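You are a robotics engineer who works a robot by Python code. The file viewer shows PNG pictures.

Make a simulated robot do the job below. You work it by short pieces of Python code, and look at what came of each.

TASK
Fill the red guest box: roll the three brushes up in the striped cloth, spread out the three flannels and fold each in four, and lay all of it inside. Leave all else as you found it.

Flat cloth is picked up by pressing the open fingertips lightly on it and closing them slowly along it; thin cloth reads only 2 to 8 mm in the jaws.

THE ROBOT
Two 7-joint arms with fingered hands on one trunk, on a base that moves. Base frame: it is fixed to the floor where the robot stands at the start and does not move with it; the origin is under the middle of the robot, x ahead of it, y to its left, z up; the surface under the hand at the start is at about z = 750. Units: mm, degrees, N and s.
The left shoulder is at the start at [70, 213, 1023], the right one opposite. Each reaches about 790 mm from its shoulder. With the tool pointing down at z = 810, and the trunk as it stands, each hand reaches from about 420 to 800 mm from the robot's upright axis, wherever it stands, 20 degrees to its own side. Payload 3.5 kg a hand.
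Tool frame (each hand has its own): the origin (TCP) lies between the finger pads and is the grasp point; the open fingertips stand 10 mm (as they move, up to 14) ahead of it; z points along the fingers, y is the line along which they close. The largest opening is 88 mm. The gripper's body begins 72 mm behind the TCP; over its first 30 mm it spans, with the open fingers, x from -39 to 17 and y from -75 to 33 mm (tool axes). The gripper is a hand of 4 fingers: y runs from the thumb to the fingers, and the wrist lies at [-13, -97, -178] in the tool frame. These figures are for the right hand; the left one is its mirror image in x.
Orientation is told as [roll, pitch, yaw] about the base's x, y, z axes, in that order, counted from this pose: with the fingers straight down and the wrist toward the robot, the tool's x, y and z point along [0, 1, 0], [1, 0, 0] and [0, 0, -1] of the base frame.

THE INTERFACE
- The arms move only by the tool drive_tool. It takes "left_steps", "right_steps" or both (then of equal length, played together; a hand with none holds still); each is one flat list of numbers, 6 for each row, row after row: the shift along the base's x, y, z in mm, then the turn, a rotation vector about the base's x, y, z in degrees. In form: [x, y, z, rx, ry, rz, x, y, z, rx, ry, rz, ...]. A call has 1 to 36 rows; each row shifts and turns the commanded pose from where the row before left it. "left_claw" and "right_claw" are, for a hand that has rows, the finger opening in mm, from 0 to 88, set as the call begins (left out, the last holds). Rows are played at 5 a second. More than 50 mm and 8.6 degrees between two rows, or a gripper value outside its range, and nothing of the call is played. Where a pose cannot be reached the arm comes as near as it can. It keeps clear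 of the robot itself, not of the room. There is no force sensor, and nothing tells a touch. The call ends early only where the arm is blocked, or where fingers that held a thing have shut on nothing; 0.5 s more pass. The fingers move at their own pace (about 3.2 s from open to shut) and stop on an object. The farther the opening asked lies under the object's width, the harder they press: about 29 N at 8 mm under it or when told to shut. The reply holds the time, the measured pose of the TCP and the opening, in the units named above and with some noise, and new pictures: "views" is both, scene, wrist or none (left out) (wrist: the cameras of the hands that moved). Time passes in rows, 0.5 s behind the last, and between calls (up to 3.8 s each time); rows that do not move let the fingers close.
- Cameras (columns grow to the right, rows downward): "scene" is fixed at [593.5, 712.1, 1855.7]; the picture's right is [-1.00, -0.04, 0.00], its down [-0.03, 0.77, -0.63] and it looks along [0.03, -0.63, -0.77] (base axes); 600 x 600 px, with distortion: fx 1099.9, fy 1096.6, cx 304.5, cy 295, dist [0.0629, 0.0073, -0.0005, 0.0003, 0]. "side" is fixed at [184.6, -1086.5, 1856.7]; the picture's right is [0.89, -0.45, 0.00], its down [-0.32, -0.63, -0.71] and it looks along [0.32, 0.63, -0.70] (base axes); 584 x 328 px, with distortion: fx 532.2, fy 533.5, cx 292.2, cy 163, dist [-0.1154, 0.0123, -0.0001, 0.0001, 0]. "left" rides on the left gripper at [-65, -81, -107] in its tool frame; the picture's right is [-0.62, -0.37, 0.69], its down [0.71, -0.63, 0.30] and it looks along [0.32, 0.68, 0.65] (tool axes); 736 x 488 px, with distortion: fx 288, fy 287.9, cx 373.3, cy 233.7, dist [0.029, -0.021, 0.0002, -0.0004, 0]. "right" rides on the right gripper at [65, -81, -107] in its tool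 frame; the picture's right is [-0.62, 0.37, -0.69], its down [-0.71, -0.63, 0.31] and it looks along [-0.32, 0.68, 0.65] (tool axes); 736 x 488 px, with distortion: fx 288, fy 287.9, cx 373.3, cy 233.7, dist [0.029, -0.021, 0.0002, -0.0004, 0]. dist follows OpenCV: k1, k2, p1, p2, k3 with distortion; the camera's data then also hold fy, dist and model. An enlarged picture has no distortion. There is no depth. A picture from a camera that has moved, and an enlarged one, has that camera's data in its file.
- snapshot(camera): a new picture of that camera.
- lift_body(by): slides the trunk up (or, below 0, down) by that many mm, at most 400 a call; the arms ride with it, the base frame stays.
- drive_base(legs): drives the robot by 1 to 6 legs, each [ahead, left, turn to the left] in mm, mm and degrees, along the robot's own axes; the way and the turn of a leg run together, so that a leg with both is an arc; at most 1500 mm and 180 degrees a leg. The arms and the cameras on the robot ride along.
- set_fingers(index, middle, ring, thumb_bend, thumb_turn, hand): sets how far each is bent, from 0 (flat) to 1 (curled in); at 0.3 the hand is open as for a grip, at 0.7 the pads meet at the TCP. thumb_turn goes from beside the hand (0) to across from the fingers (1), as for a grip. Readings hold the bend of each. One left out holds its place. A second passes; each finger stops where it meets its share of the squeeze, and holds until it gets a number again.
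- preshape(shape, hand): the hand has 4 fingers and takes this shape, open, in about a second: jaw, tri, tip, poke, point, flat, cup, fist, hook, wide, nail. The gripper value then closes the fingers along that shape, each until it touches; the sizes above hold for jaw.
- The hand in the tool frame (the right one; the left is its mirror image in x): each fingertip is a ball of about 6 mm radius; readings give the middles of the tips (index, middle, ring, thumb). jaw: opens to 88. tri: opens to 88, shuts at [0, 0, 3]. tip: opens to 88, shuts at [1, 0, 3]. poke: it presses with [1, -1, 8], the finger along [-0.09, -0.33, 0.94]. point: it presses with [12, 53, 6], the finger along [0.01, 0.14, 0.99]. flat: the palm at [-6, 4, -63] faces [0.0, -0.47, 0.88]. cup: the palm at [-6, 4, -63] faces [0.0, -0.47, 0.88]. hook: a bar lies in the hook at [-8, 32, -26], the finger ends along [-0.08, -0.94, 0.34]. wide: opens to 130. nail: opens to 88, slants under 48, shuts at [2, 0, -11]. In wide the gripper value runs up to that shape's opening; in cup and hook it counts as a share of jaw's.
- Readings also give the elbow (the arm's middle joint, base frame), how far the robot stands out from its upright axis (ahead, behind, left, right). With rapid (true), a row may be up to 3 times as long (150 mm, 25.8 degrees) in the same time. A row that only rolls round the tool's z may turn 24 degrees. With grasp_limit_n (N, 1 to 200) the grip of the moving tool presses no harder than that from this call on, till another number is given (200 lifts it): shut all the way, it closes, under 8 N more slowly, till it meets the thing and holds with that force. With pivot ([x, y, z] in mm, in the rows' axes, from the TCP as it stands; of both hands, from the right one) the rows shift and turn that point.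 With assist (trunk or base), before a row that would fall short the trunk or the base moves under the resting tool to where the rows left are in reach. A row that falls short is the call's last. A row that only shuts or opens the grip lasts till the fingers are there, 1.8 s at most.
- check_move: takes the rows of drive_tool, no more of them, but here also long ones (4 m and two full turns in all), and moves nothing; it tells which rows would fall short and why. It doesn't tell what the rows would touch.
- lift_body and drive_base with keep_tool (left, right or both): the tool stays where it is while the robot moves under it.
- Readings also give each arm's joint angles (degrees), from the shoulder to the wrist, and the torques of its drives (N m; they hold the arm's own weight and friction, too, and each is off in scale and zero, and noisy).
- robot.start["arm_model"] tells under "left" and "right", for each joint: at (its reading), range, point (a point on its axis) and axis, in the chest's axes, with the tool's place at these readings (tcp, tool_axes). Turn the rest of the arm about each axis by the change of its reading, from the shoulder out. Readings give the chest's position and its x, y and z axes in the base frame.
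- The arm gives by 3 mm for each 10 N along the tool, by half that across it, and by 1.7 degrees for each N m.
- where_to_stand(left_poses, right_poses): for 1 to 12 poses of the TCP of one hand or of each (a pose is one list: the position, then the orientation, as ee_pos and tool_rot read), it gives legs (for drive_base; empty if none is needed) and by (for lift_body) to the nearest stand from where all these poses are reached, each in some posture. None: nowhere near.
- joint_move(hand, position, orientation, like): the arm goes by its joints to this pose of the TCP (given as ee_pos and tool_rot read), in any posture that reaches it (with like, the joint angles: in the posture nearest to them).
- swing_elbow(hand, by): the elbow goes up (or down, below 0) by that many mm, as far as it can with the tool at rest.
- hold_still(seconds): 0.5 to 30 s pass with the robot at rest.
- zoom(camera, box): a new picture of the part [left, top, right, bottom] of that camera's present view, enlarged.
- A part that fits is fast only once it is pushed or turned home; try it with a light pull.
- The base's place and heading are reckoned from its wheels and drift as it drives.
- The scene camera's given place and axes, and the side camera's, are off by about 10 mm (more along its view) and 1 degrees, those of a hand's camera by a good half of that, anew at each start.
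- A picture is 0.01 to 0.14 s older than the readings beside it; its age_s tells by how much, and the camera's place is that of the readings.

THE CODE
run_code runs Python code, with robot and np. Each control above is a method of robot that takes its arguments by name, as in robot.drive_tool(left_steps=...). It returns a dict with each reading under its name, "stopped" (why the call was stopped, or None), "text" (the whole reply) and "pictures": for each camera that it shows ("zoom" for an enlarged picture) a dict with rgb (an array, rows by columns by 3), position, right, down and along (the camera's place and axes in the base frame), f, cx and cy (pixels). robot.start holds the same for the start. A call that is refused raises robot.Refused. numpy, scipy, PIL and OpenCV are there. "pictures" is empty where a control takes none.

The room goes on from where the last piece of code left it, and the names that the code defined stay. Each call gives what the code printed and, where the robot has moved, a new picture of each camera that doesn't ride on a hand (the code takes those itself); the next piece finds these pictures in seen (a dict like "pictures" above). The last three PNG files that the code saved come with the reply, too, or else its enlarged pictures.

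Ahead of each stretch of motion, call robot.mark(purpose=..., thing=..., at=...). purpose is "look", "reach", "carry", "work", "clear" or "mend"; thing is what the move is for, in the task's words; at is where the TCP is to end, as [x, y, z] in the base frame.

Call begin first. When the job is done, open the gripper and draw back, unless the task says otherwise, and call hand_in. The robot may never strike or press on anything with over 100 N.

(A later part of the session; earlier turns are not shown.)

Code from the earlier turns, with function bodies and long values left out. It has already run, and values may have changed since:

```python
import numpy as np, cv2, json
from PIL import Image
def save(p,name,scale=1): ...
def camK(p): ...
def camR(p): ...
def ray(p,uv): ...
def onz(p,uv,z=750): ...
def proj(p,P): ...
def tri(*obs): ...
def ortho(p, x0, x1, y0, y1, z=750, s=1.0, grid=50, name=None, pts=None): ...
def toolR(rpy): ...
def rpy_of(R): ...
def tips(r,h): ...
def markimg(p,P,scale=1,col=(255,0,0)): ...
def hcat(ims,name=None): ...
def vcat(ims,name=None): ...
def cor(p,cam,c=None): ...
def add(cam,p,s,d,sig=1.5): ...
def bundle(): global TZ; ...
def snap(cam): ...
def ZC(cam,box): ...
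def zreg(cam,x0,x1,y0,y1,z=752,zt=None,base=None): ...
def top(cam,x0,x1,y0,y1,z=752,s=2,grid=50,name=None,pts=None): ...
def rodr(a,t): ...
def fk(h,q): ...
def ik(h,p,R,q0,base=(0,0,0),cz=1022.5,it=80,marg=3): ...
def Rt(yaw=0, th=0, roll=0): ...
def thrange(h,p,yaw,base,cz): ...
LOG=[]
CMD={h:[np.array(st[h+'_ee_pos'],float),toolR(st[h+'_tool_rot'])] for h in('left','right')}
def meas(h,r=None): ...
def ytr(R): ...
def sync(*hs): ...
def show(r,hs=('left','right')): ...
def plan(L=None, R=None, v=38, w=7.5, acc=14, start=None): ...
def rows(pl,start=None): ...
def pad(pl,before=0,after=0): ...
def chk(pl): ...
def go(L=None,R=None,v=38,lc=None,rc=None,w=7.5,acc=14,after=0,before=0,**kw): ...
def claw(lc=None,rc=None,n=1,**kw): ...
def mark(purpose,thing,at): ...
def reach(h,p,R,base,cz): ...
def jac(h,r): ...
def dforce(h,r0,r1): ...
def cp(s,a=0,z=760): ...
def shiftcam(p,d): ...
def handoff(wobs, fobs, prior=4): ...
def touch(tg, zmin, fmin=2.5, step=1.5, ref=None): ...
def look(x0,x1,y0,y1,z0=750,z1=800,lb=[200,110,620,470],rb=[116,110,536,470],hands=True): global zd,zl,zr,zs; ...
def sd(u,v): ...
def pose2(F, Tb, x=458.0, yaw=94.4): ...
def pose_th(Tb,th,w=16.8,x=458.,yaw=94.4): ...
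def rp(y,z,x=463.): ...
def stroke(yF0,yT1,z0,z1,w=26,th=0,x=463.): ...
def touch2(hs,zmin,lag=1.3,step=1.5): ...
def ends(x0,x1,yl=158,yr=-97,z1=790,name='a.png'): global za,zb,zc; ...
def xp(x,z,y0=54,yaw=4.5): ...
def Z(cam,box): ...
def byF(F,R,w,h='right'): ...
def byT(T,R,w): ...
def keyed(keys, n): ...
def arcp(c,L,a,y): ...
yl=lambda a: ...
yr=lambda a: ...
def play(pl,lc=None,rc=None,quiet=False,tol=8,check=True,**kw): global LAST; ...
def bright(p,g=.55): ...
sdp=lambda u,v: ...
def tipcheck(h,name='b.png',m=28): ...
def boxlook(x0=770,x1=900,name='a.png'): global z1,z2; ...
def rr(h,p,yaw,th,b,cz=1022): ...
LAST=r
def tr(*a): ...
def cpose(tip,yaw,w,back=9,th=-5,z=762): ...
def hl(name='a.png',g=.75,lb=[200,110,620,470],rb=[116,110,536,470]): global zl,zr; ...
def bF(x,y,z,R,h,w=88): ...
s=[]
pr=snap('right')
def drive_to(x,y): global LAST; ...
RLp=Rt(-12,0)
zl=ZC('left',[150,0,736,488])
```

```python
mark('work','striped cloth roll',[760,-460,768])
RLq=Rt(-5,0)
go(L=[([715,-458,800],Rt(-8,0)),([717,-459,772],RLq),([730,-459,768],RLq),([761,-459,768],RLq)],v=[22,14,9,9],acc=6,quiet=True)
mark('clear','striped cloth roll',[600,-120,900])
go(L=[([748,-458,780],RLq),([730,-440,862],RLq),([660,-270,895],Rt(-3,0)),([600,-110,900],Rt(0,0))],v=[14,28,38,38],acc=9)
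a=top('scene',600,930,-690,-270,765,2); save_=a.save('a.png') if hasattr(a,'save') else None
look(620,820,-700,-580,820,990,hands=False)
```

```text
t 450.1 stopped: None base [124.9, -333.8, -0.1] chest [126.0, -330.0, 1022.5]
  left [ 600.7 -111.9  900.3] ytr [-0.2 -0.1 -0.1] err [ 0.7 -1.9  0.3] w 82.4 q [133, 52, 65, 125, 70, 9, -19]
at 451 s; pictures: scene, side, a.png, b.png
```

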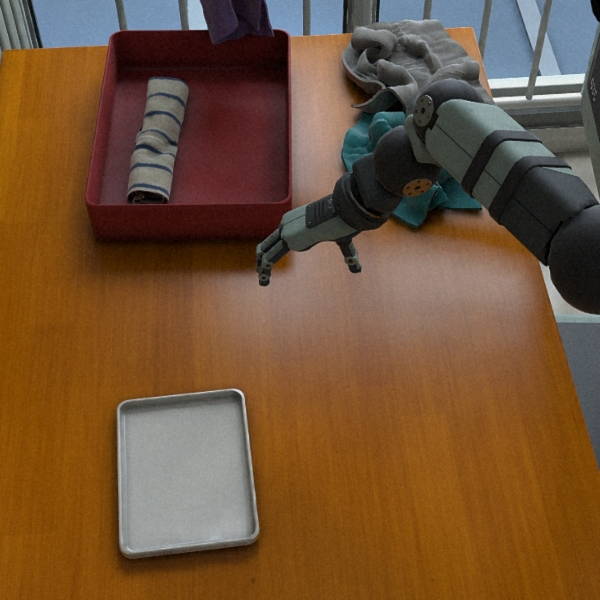

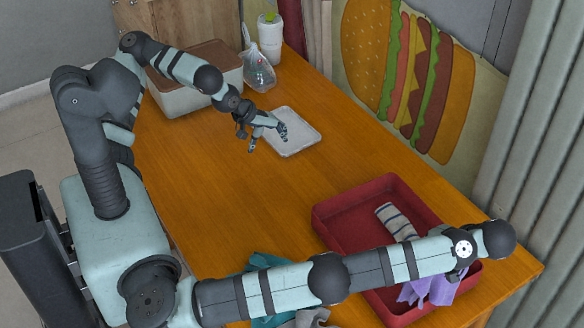

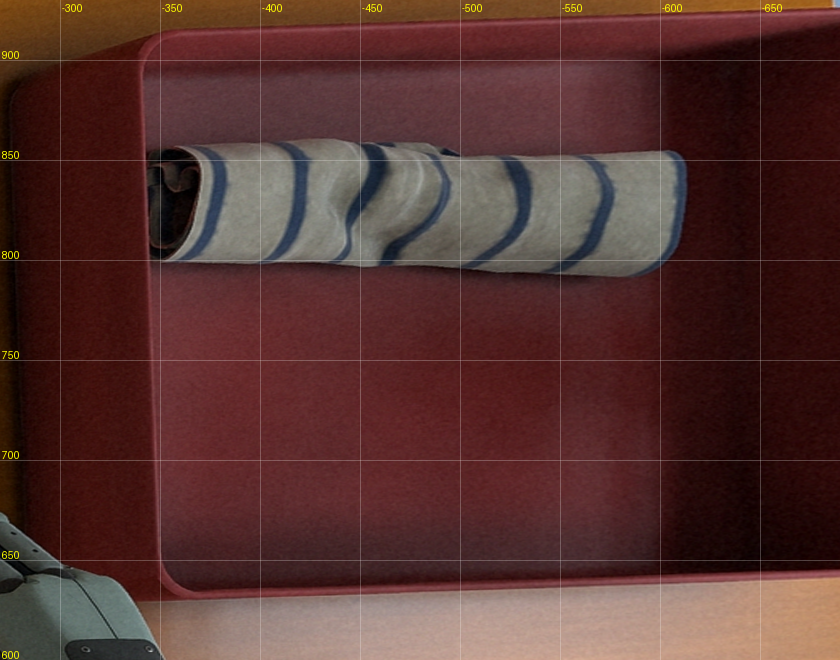

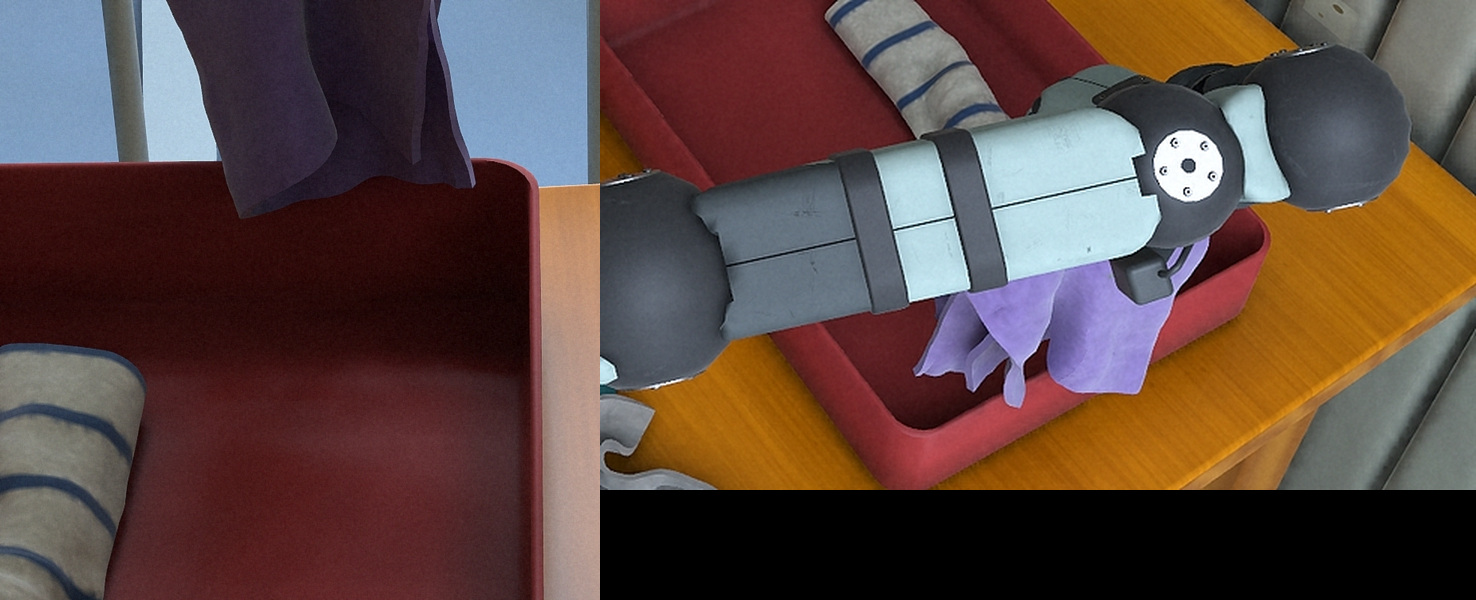

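```python
mark('carry','purple flannel',[718,-352,784])
pl=plan(R=[([724,-600,915],Rt(92,4)),([724,-570,874],Rt(92,10)),([723,-515,852],Rt(92,18)),([722,-450,812],Rt(92,24)),([720,-400,792],Rt(92,22)),([719,-354,785],Rt(92,18))],v=[22,16,14,14,14,12],acc=5)
r=play(pl)
print(r['right_fingertips'])
zr=ZC('right',[16,50,536,488]); save(bright(zr,.6),'a.png',1.3)
z1=zreg('scene',630,810,-520,-290,750,820); z2=zreg('side',630,810,-520,-290,750,820); hcat([bright(z1,.6),bright(z2,.6)],'b.png')
```

```text
t 456.7 stopped: None base [124.9, -333.8, -0.1] chest [125.9, -328.9, 1022.4]
  right [ 717.1 -355.2  784.8] ytr [92.2 18.1  0.3] err [-1.9 -1.2 -0.2] w 11.9 q [110, -7, 25, 50, 4, -57, -82]
[[4.6, 15.0, 1.6], [-7.5, 0.6, 5.1], [-23.2, -1.1, 1.5], [1.9, -14.4, 0.9]]
at 457 s; pictures: scene, side, a.png, b.png
```

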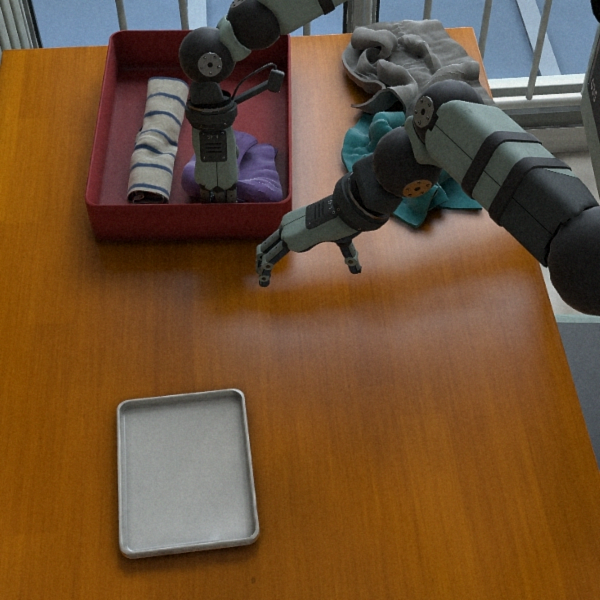

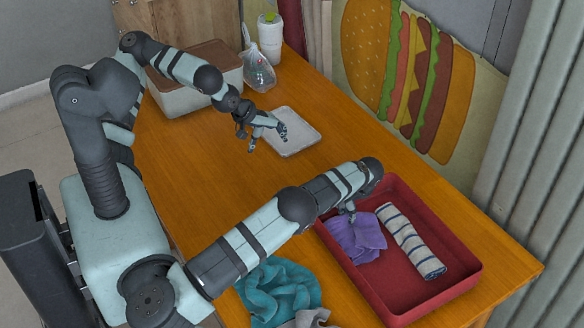

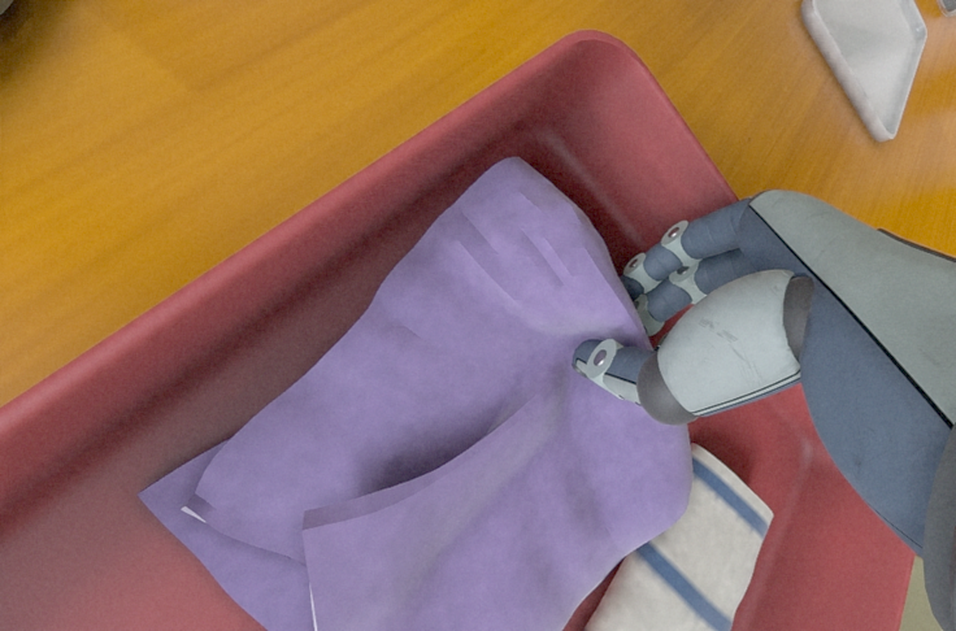

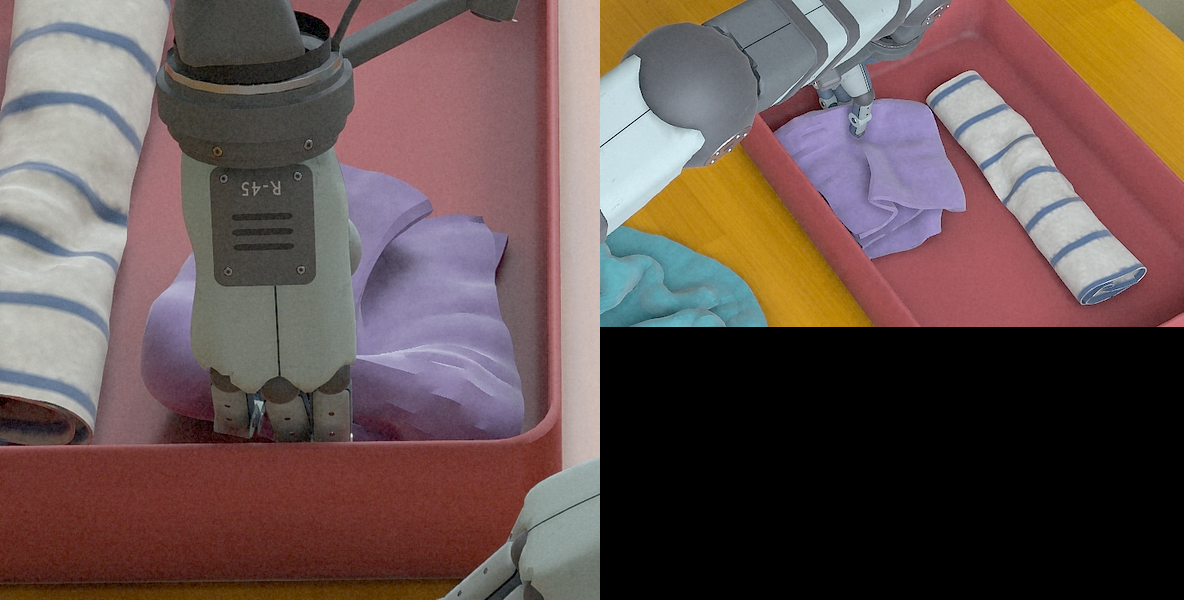

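```python
z2=zreg('side',650,790,-490,-400,750,790); save(bright(z2,.6),'a.png',2.2)
zr=ZC('right',[0,200,400,488]); save(bright(zr,.6),'b.png',1.6)
top('side',620,830,-530,-290,765,3,name='c.png')
```

```text
at 457 s; pictures: a.png, b.png, c.png
```

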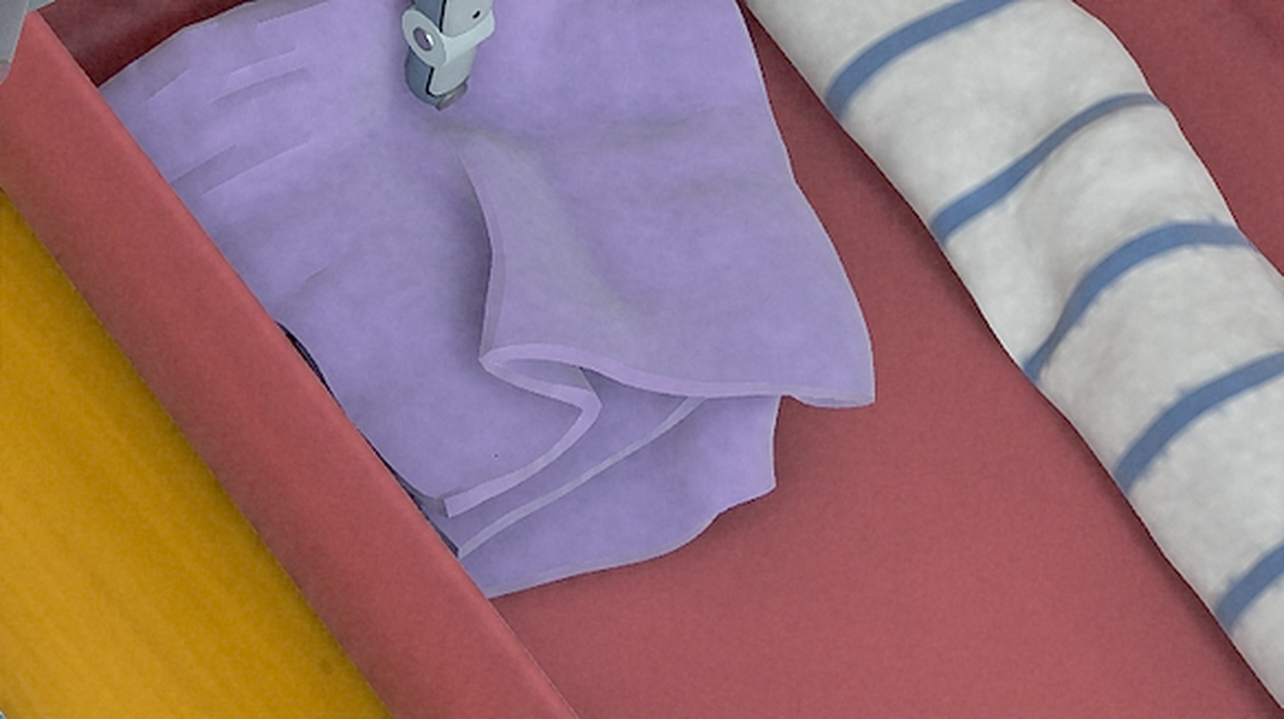

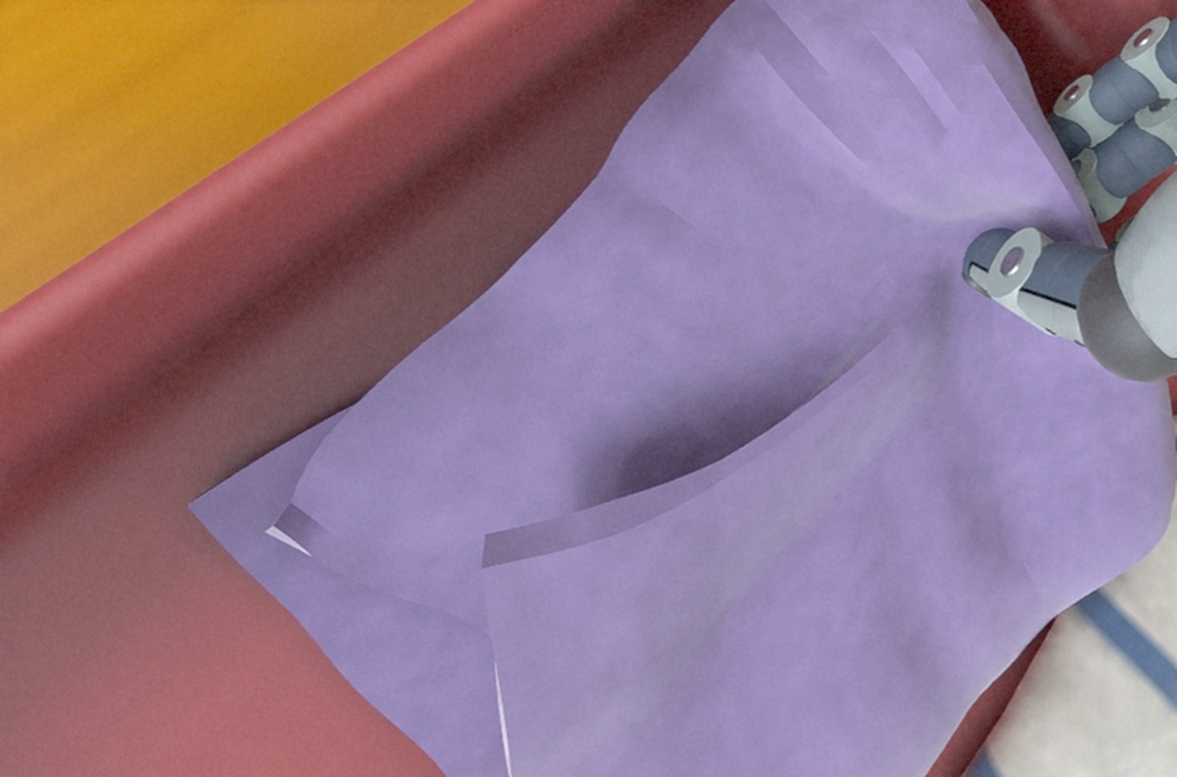

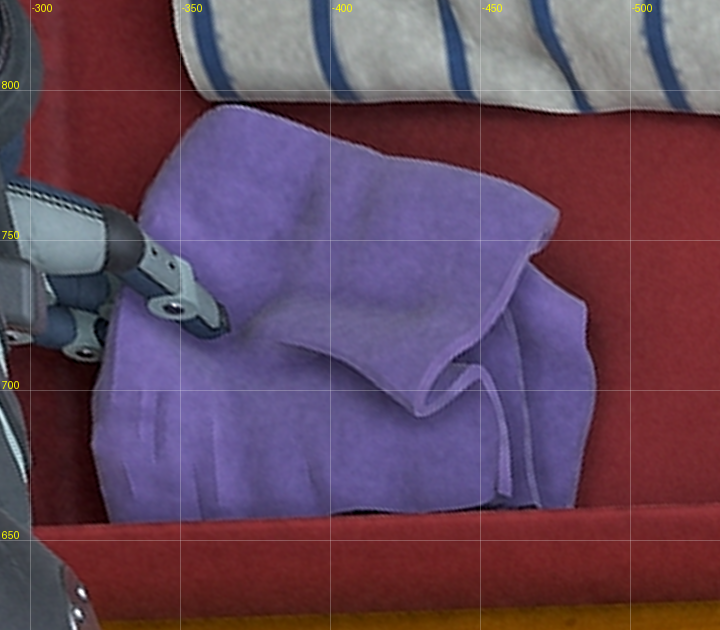

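```python
mark('clear','purple flannel',[700,-455,850])
p=CMD['right'][0].copy()
R=keyed([(0,p,CMD['right'][1]),(6,p+[0,-7,1],Rt(92,12))],6)
play({'right':R},rc=48,grasp_limit_n=200,quiet=True)
go(R=[(p+[0,-9,35],Rt(88,8)),([712,-400,862],Rt(50,4)),([700,-455,850],Rt(2,0))],v=[14,30,34],acc=8)
zr=ZC('right',[16,50,536,488]); save(bright(zr,.6),'a.png',1.3)
a=top('scene',620,830,-530,-290,770,3); b=top('side',620,830,-530,-290,770,3); hcat([a,b],'b.png')
```

```text
t 462.7 stopped: None base [124.9, -333.7, -0.1] chest [125.8, -329.2, 1023.0]
  right [ 697.8 -456.7  850.4] ytr [ 2.1 -0.2  0. ] err [-2.2 -1.7  0.4] w 48.1 q [132, 18, 40, 101, 40, 4, -12]
at 463 s; pictures: scene, side, a.png, b.png
```

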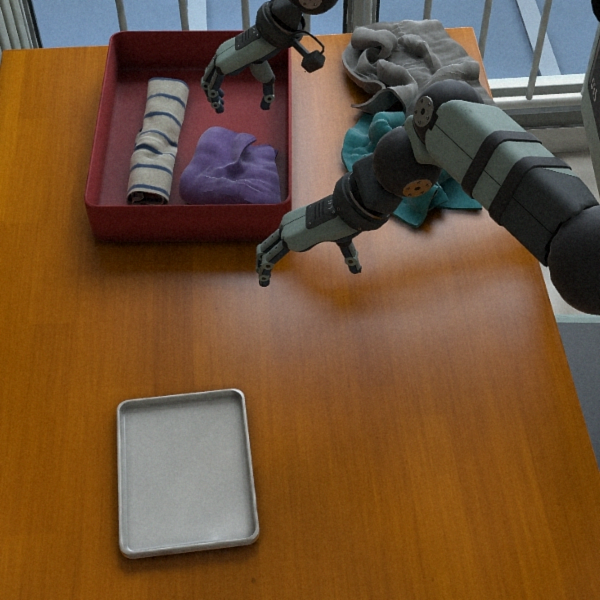

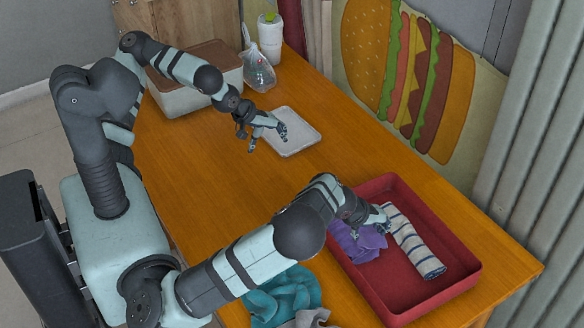

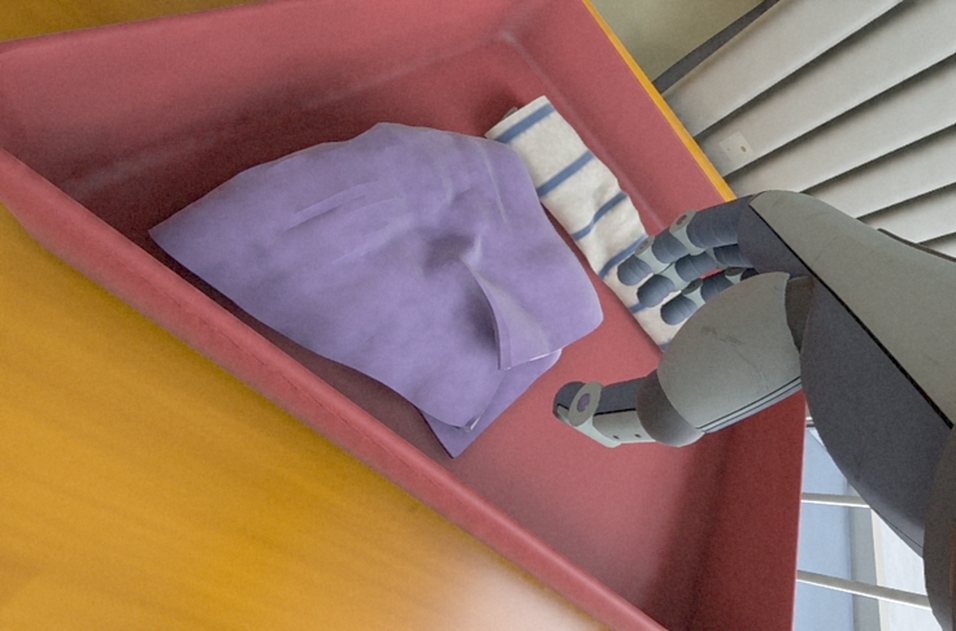

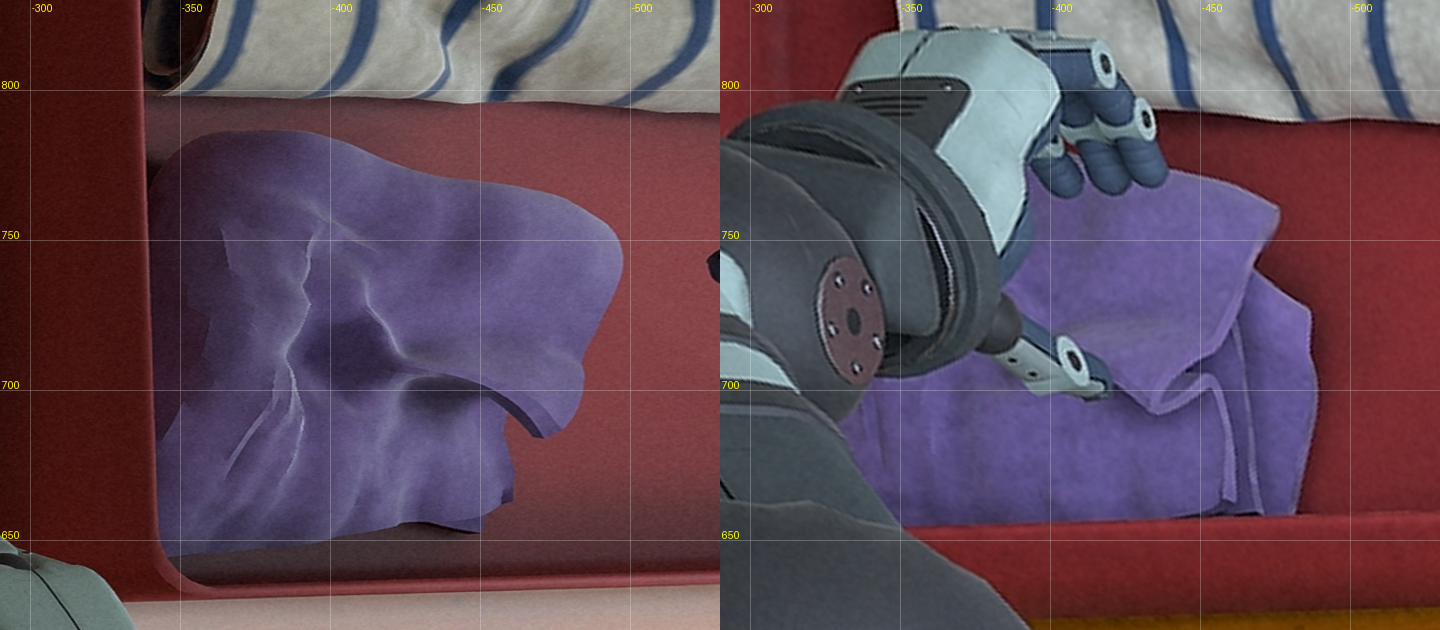

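```python
zd=zreg('side',640,790,-500,-420,750,790); zs=zreg('scene',640,790,-500,-420,750,790)
hcat([bright(zs,.6),Image.fromarray(np.array(bright(zd,.6)['rgb'] if isinstance(bright(zd,.6),dict) else bright(zd,.6))).resize((876,490))],'a.png')
for n,uv,z in (('bot near',(454,457),757),('top near',(472,430),772),('pleat',(500,368),788),('top far',(603,318),776),('bot far',(562,352),760),('spine near',(150,233),770),('spine mid',(380,124),778)):
    print(n,onz(zr,np.array(uv)/1.3,z).round(1))
z2=ZC('right',[200,190,400,370]); save(bright(z2,.55),'b.png',1.4)
```

```text
bot near [ 651.8 -466.1  757. ]
top near [ 661.2 -460.2  772. ]
pleat [ 683.9 -447.8  788. ]
top far [ 756.6 -485.3  776. ]
bot far [ 728.3 -481.4  760. ]
spine near [ 645.9 -328.6  770. ]
spine mid [ 735.2 -329.   778. ]
at 463 s; pictures: a.png, b.png
```

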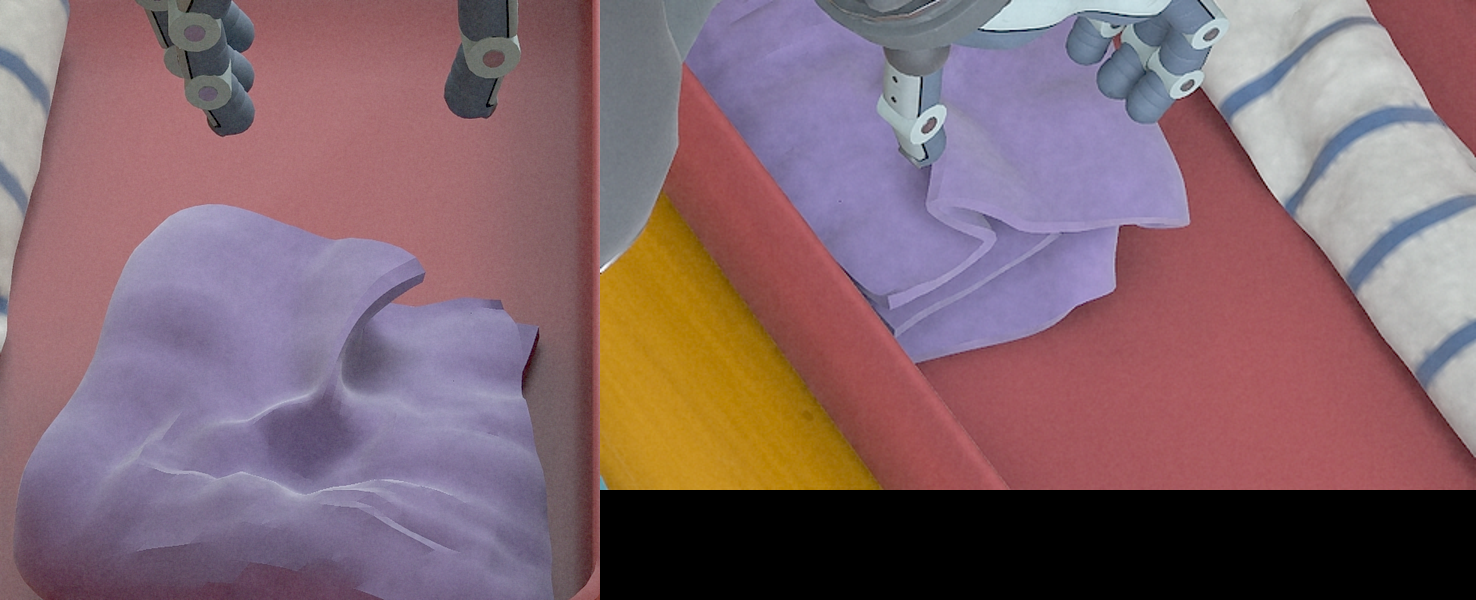

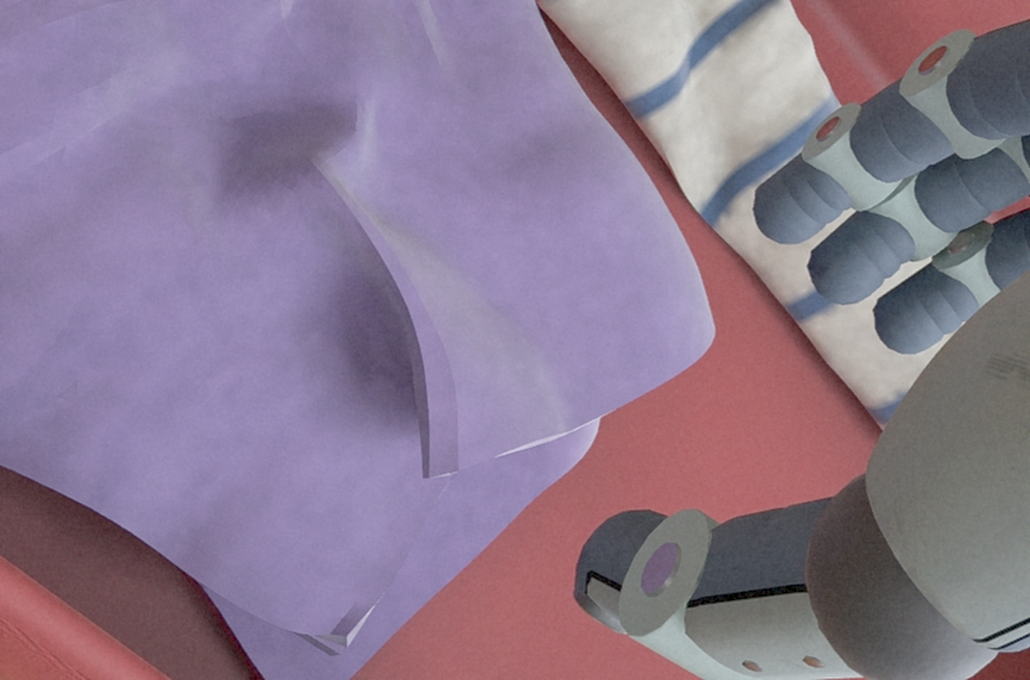

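```python
for b in [(125,-334,0),(125,-400,0),(125,-450,0)]:
    print(b)
    print(' L',[rr('left',p,-88,t,b) for p,t in (([672,-440,767],-11),([672,-440,900],0),([672,-500,890],0),([672,-540,890],0),([672,-600,890],0),([672,-365,783],0),([672,-520,783],0))])
    print(' R',[rr('right',p,92,t,b) for p,t in (([755,-440,767],11),([755,-440,900],0),([755,-500,890],0),([755,-540,890],0),([755,-600,890],0),([755,-365,783],0),([755,-520,783],0))])
    print(' L2',[rr('left',p,-88,t,b) for p,t in (([755,-440,767],-11),([755,-500,890],0),([755,-540,890],0),([755,-365,783],0))],' R2',[rr('right',p,92,t,b) for p,t in (([672,-440,767],11),([672,-540,890],0),([672,-365,783],0))])
```

```text
(125, -334, 0)
 L [0.0, 0.3, 0.2, 9.3, 46.4, 0.2, 0.8]
 R [0.0, 0.1, 0.2, 0.1, 4.6, 0.1, 0.1]
 L2 [14.8, 35.1, 57.5, 0.3]  R2 [0.0, 0.0, 0.0]
(125, -400, 0)
 L [0.0, 0.1, 0.2, 0.0, 5.9, 0.0, 0.0]
 R [0.3, 0.1, 0.0, 0.1, 0.1, 7.2, 0.1]
 L2 [0.2, 17.0, 37.8, 0.1]  R2 [0.0, 0.2, 0.0]
(125, -450, 0)
 L [0.0, 0.1, 0.1, 0.2, 0.1, 0.0, 0.0]
 R [9.0, 0.8, 0.1, 0.0, 0.1, 20.2, 0.1]
 L2 [0.2, 2.3, 14.0, 0.1]  R2 [0.0, 0.0, 0.0]
at 463 s; pictures: none, as the robot has not moved
```

```python
mark('mend','purple flannel',[716,-530,775])
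R1=Rt(2,-1)
T=np.array([668,-443,772.5])
go(R=[byT(T+[0,0,25],R1,56),byT(T,R1,56)],v=[20,8],acc=6,rc=56)
print(tips(LAST,'right').round(1))
pl={'right':keyed([(0,)+tuple(CMD['right']),(7,)+byT(T+[-3,-28,-.5],R1,88)],7)}
r=play(pl,rc=88)
print(tips(LAST,'right').round(1))
zr=ZC('right',[16,0,536,488]); save(bright(zr,.6),'a.png',1.3)
a=top('scene',620,830,-560,-290,770,3); b=top('side',620,830,-560,-290,770,3); hcat([a,b],'b.png')
```

```text
t 465.0 stopped: None base [124.8, -333.8, -0.2] chest [125.1, -329.2, 1022.8]
  right [ 701.1 -442.9  778.9] ytr [ 2.2 -1.5 -0.2] err [-1.5 -1.1  3.2] w 53.4 q [121, 15, 38, 99, 36, 14, -11]
[[ 734.9 -436.1  777.8]
 [ 735.4 -452.1  777. ]
 [ 736.1 -464.6  780. ]
 [ 666.8 -444.7  776.2]]
t 466.9 stopped: None base [124.9, -333.7, -0.1] chest [125.6, -329.4, 1023.0]
  right [ 714.5 -470.2  776.7] ytr [ 2.  -1.4 -0.1] err [-1.1 -1.   1.2] w 80.9 q [121, 18, 36, 97, 33, 12, -16]
[[ 765.4 -464.1  776.9]
 [ 766.5 -478.8  774.2]
 [ 765.6 -491.1  777.6]
 [ 665.  -471.6  774.1]]
at 468 s; pictures: scene, side, a.png, b.png
```

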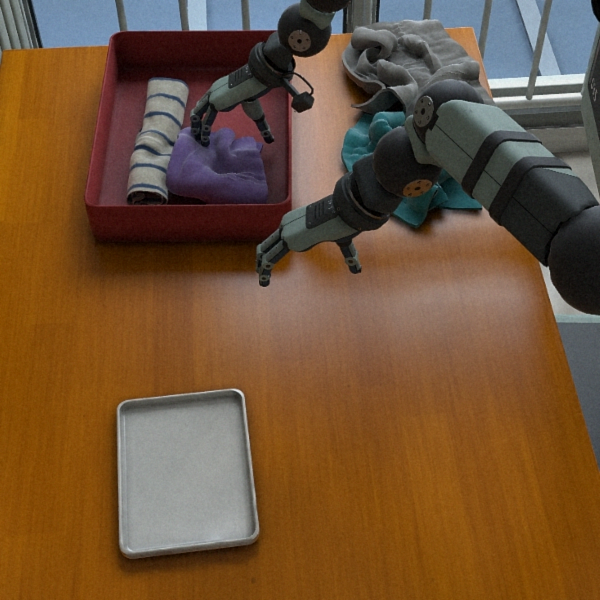

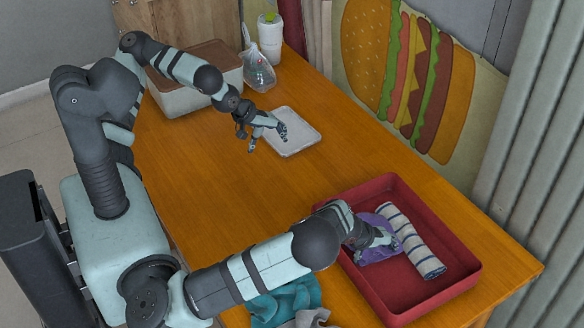

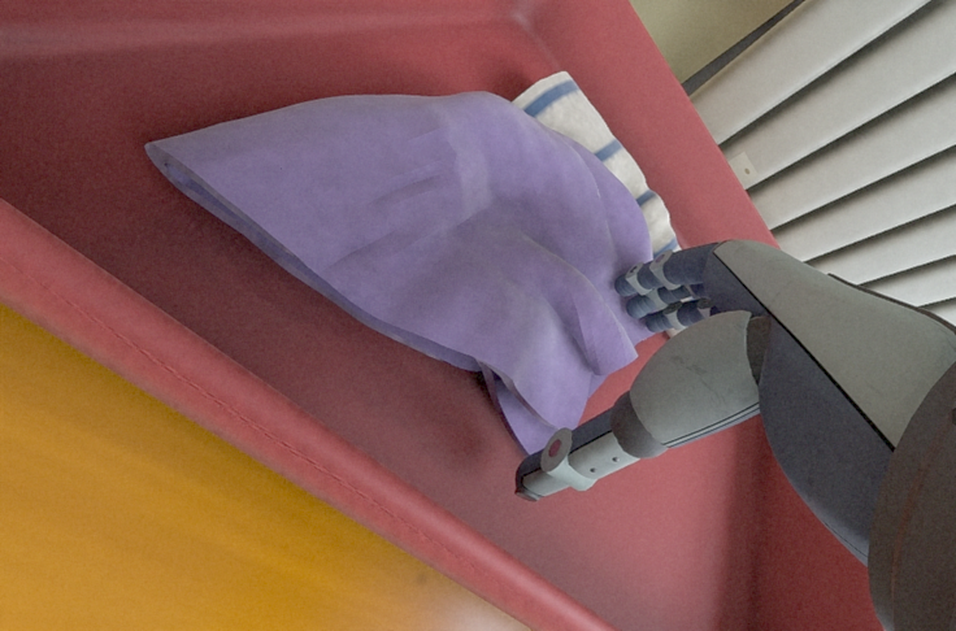

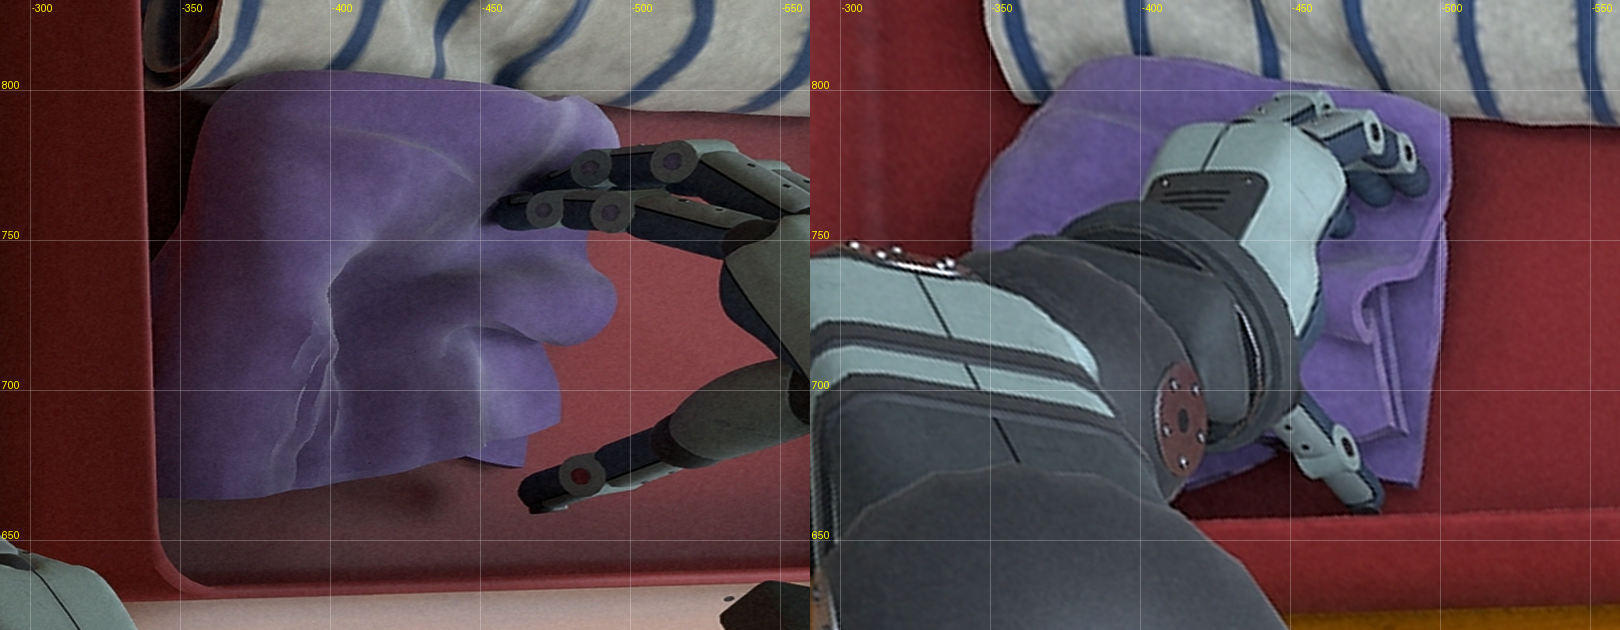

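```python
z2=zreg('side',660,800,-505,-450,750,790); save(bright(z2,.6),'a.png',2.2)
z2=ZC('right',[250,140,440,300]); save(bright(z2,.55),'b.png',1.4)
```

```text
at 468 s; pictures: a.png, b.png
```

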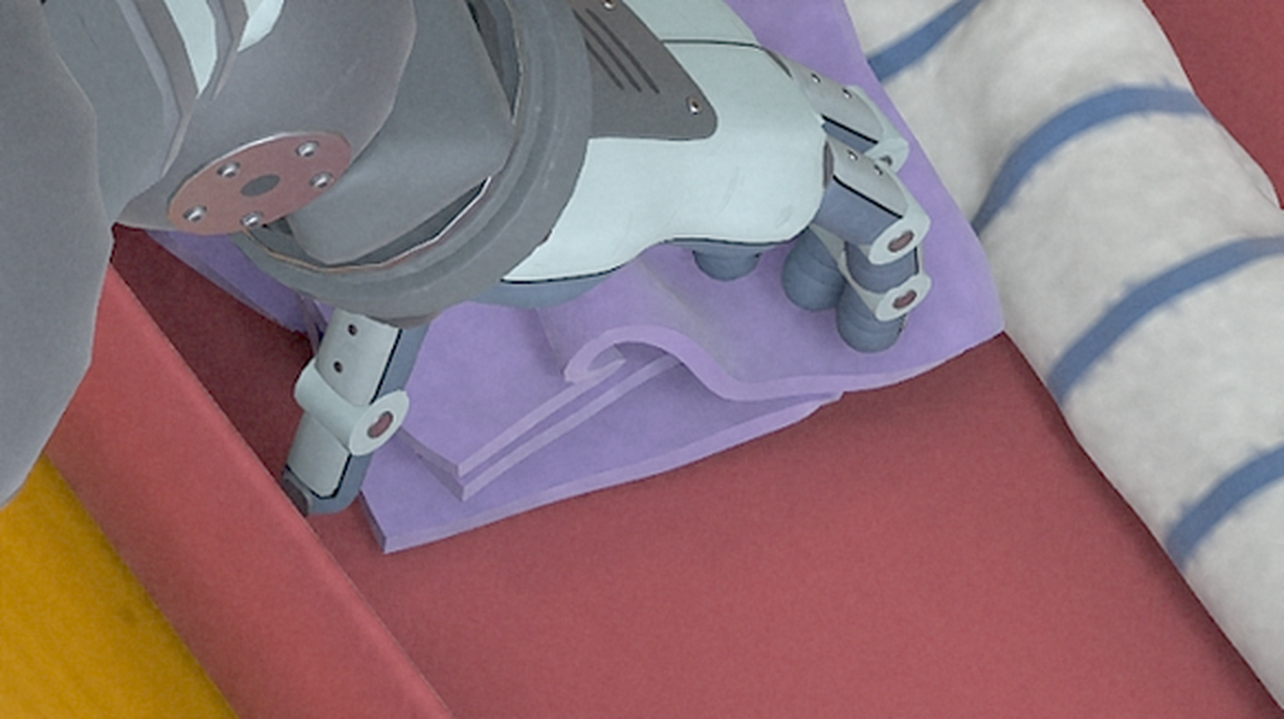

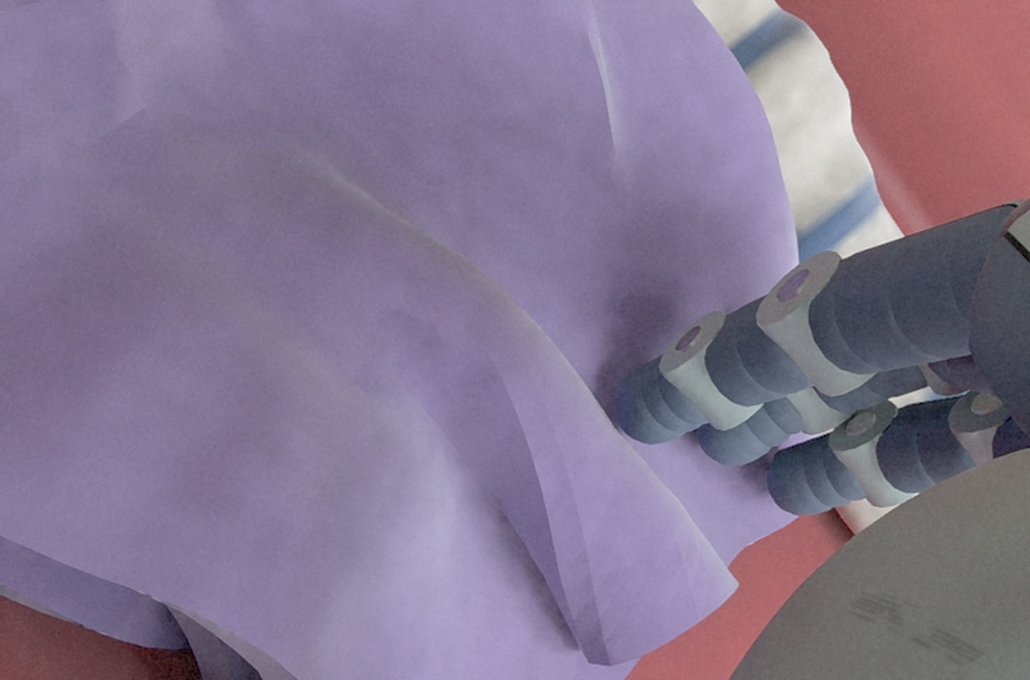

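```python
mark('mend','purple flannel',[712,-540,775])
F0=CMD['right'][0]+CMD['right'][1]@np.array([-9,50.3,2.7]); print(F0)
F0[2]=774
R2=Rt(-6,-4)
pl={'right':keyed([(0,)+tuple(CMD['right']),(3,)+byF(F0,Rt(-3,0),72),(6,)+byF(F0,R2,60)],6)}
play(pl,rc=60); print(tips(LAST,'right').round(1))
go(R=[byF(F0+[-18,-76,0],Rt(-2,-4),60)],v=14,acc=5); print(tips(LAST,'right').round(1))
zr=ZC('right',[16,0,536,488]); save(bright(zr,.6),'a.png',1.3)
a=top('scene',620,830,-600,-330,770,3); b=top('side',620,830,-600,-330,770,3); hcat([a,b],'b.png')
```

```text
[ 766.23893976 -476.47014422  773.66270828]
t 469.8 stopped: None base [124.9, -333.7, -0.1] chest [125.8, -329.5, 1023.0]
  right [ 728.9 -464.8  775. ] ytr [-5.9 -4.1  0.1] err [-2.1 -1.1  0.8] w 20.0 q [119, 13, 37, 94, 39, 15, -6]
[[ 739.5 -460.8  773.6]
 [ 741.3 -475.2  774. ]
 [ 742.8 -489.7  774.8]
 [ 716.2 -462.3  773.4]]
t 472.4 stopped: None base [124.9, -333.7, -0.1] chest [125.6, -329.9, 1022.7]
  right [ 709.8 -544.3  774.8] ytr [-1.9 -4.  -0. ] err [-2.4 -2.1  0.6] w 15.4 q [124, 28, 30, 102, 29, 17, -21]
[[ 719.2 -539.6  772.6]
 [ 719.8 -554.3  772.2]
 [ 713.8 -567.2  774.9]
 [ 692.5 -542.8  771.2]]
at 472 s; pictures: scene, side, a.png, b.png
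```

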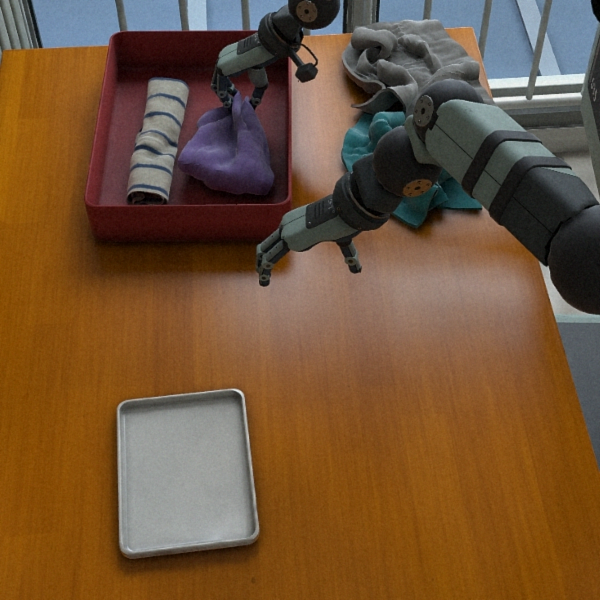

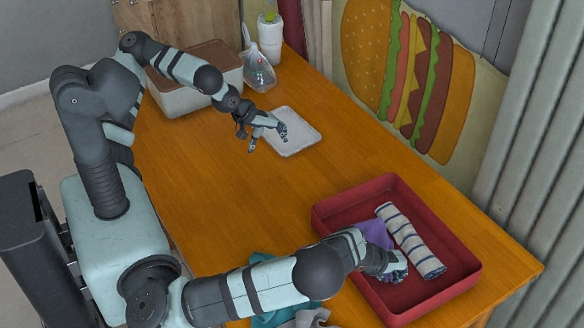

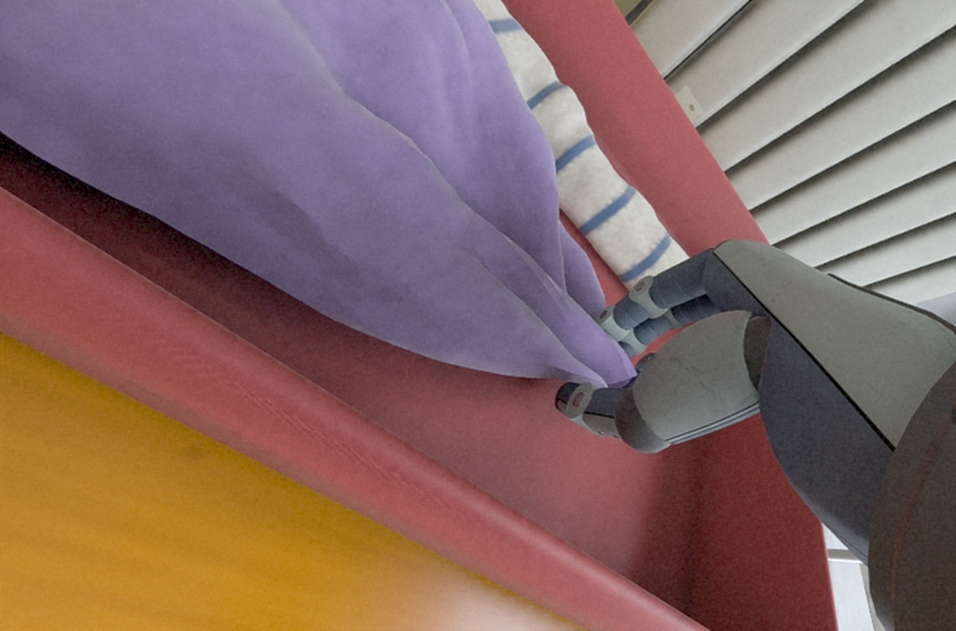

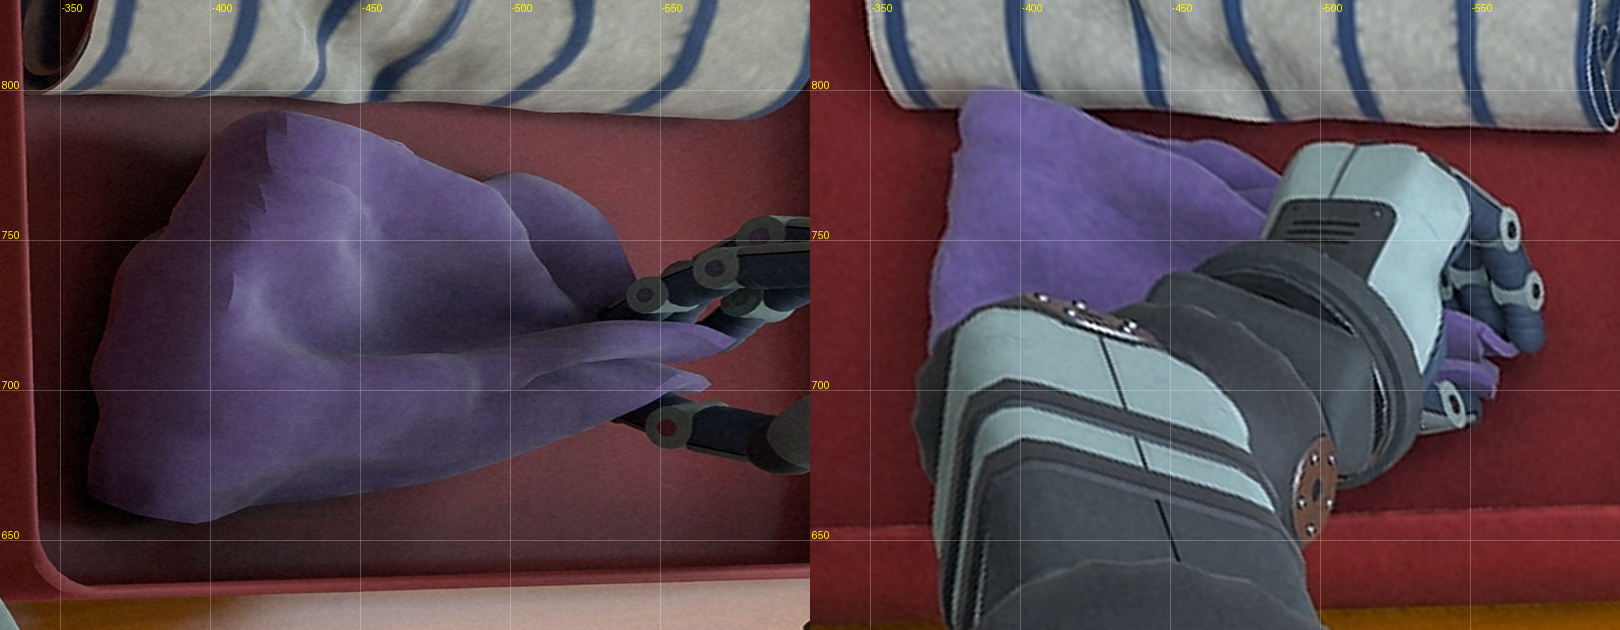

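```python
mark('mend','purple flannel',[716,-544,850])
p=CMD['right'][0].copy()
pl={'right':keyed([(0,p,CMD['right'][1]),(13,p+[5,0,-1],Rt(0,-2)),(14,p+[5,0,-1],Rt(0,-2))],14)}
play(pl,rc=88); print(tips(LAST,'right').round(1))
go(R=[(p+[5,-4,30],Rt(8,0)),([725,-575,868],Rt(60,0)),([740,-570,872],Rt(92,0))],v=[14,30,30],acc=8)
zr=ZC('right',[16,0,536,488]); save(bright(zr,.6),'a.png',1.3)
a=top('scene',620,830,-600,-330,770,3); b=top('side',620,830,-600,-330,770,3); hcat([a,b],'b.png')
```

```text
t 475.2 stopped: None base [124.9, -333.7, -0.1] chest [125.7, -329.8, 1022.7]
  right [ 714.9 -543.8  774.2] ytr [ 0.1 -2.2 -0.2] err [-2.3 -1.6  1. ] w 80.0 q [123, 27, 30, 99, 28, 13, -23]
[[ 763.5 -538.6  773.6]
 [ 765.7 -552.9  774.2]
 [ 764.5 -565.7  776.2]
 [ 663.6 -543.4  771.3]]
t 480.1 stopped: None base [124.9, -333.7, -0.1] chest [125.9, -329.7, 1022.6]
  right [ 738.2 -570.6  873.4] ytr [91.7 -0.1  0.1] err [-1.8 -0.6  1.4] w 80.0 q [110, 24, 28, 40, -10, -81, -92]
at 482 s; pictures: scene, side, a.png, b.png
```

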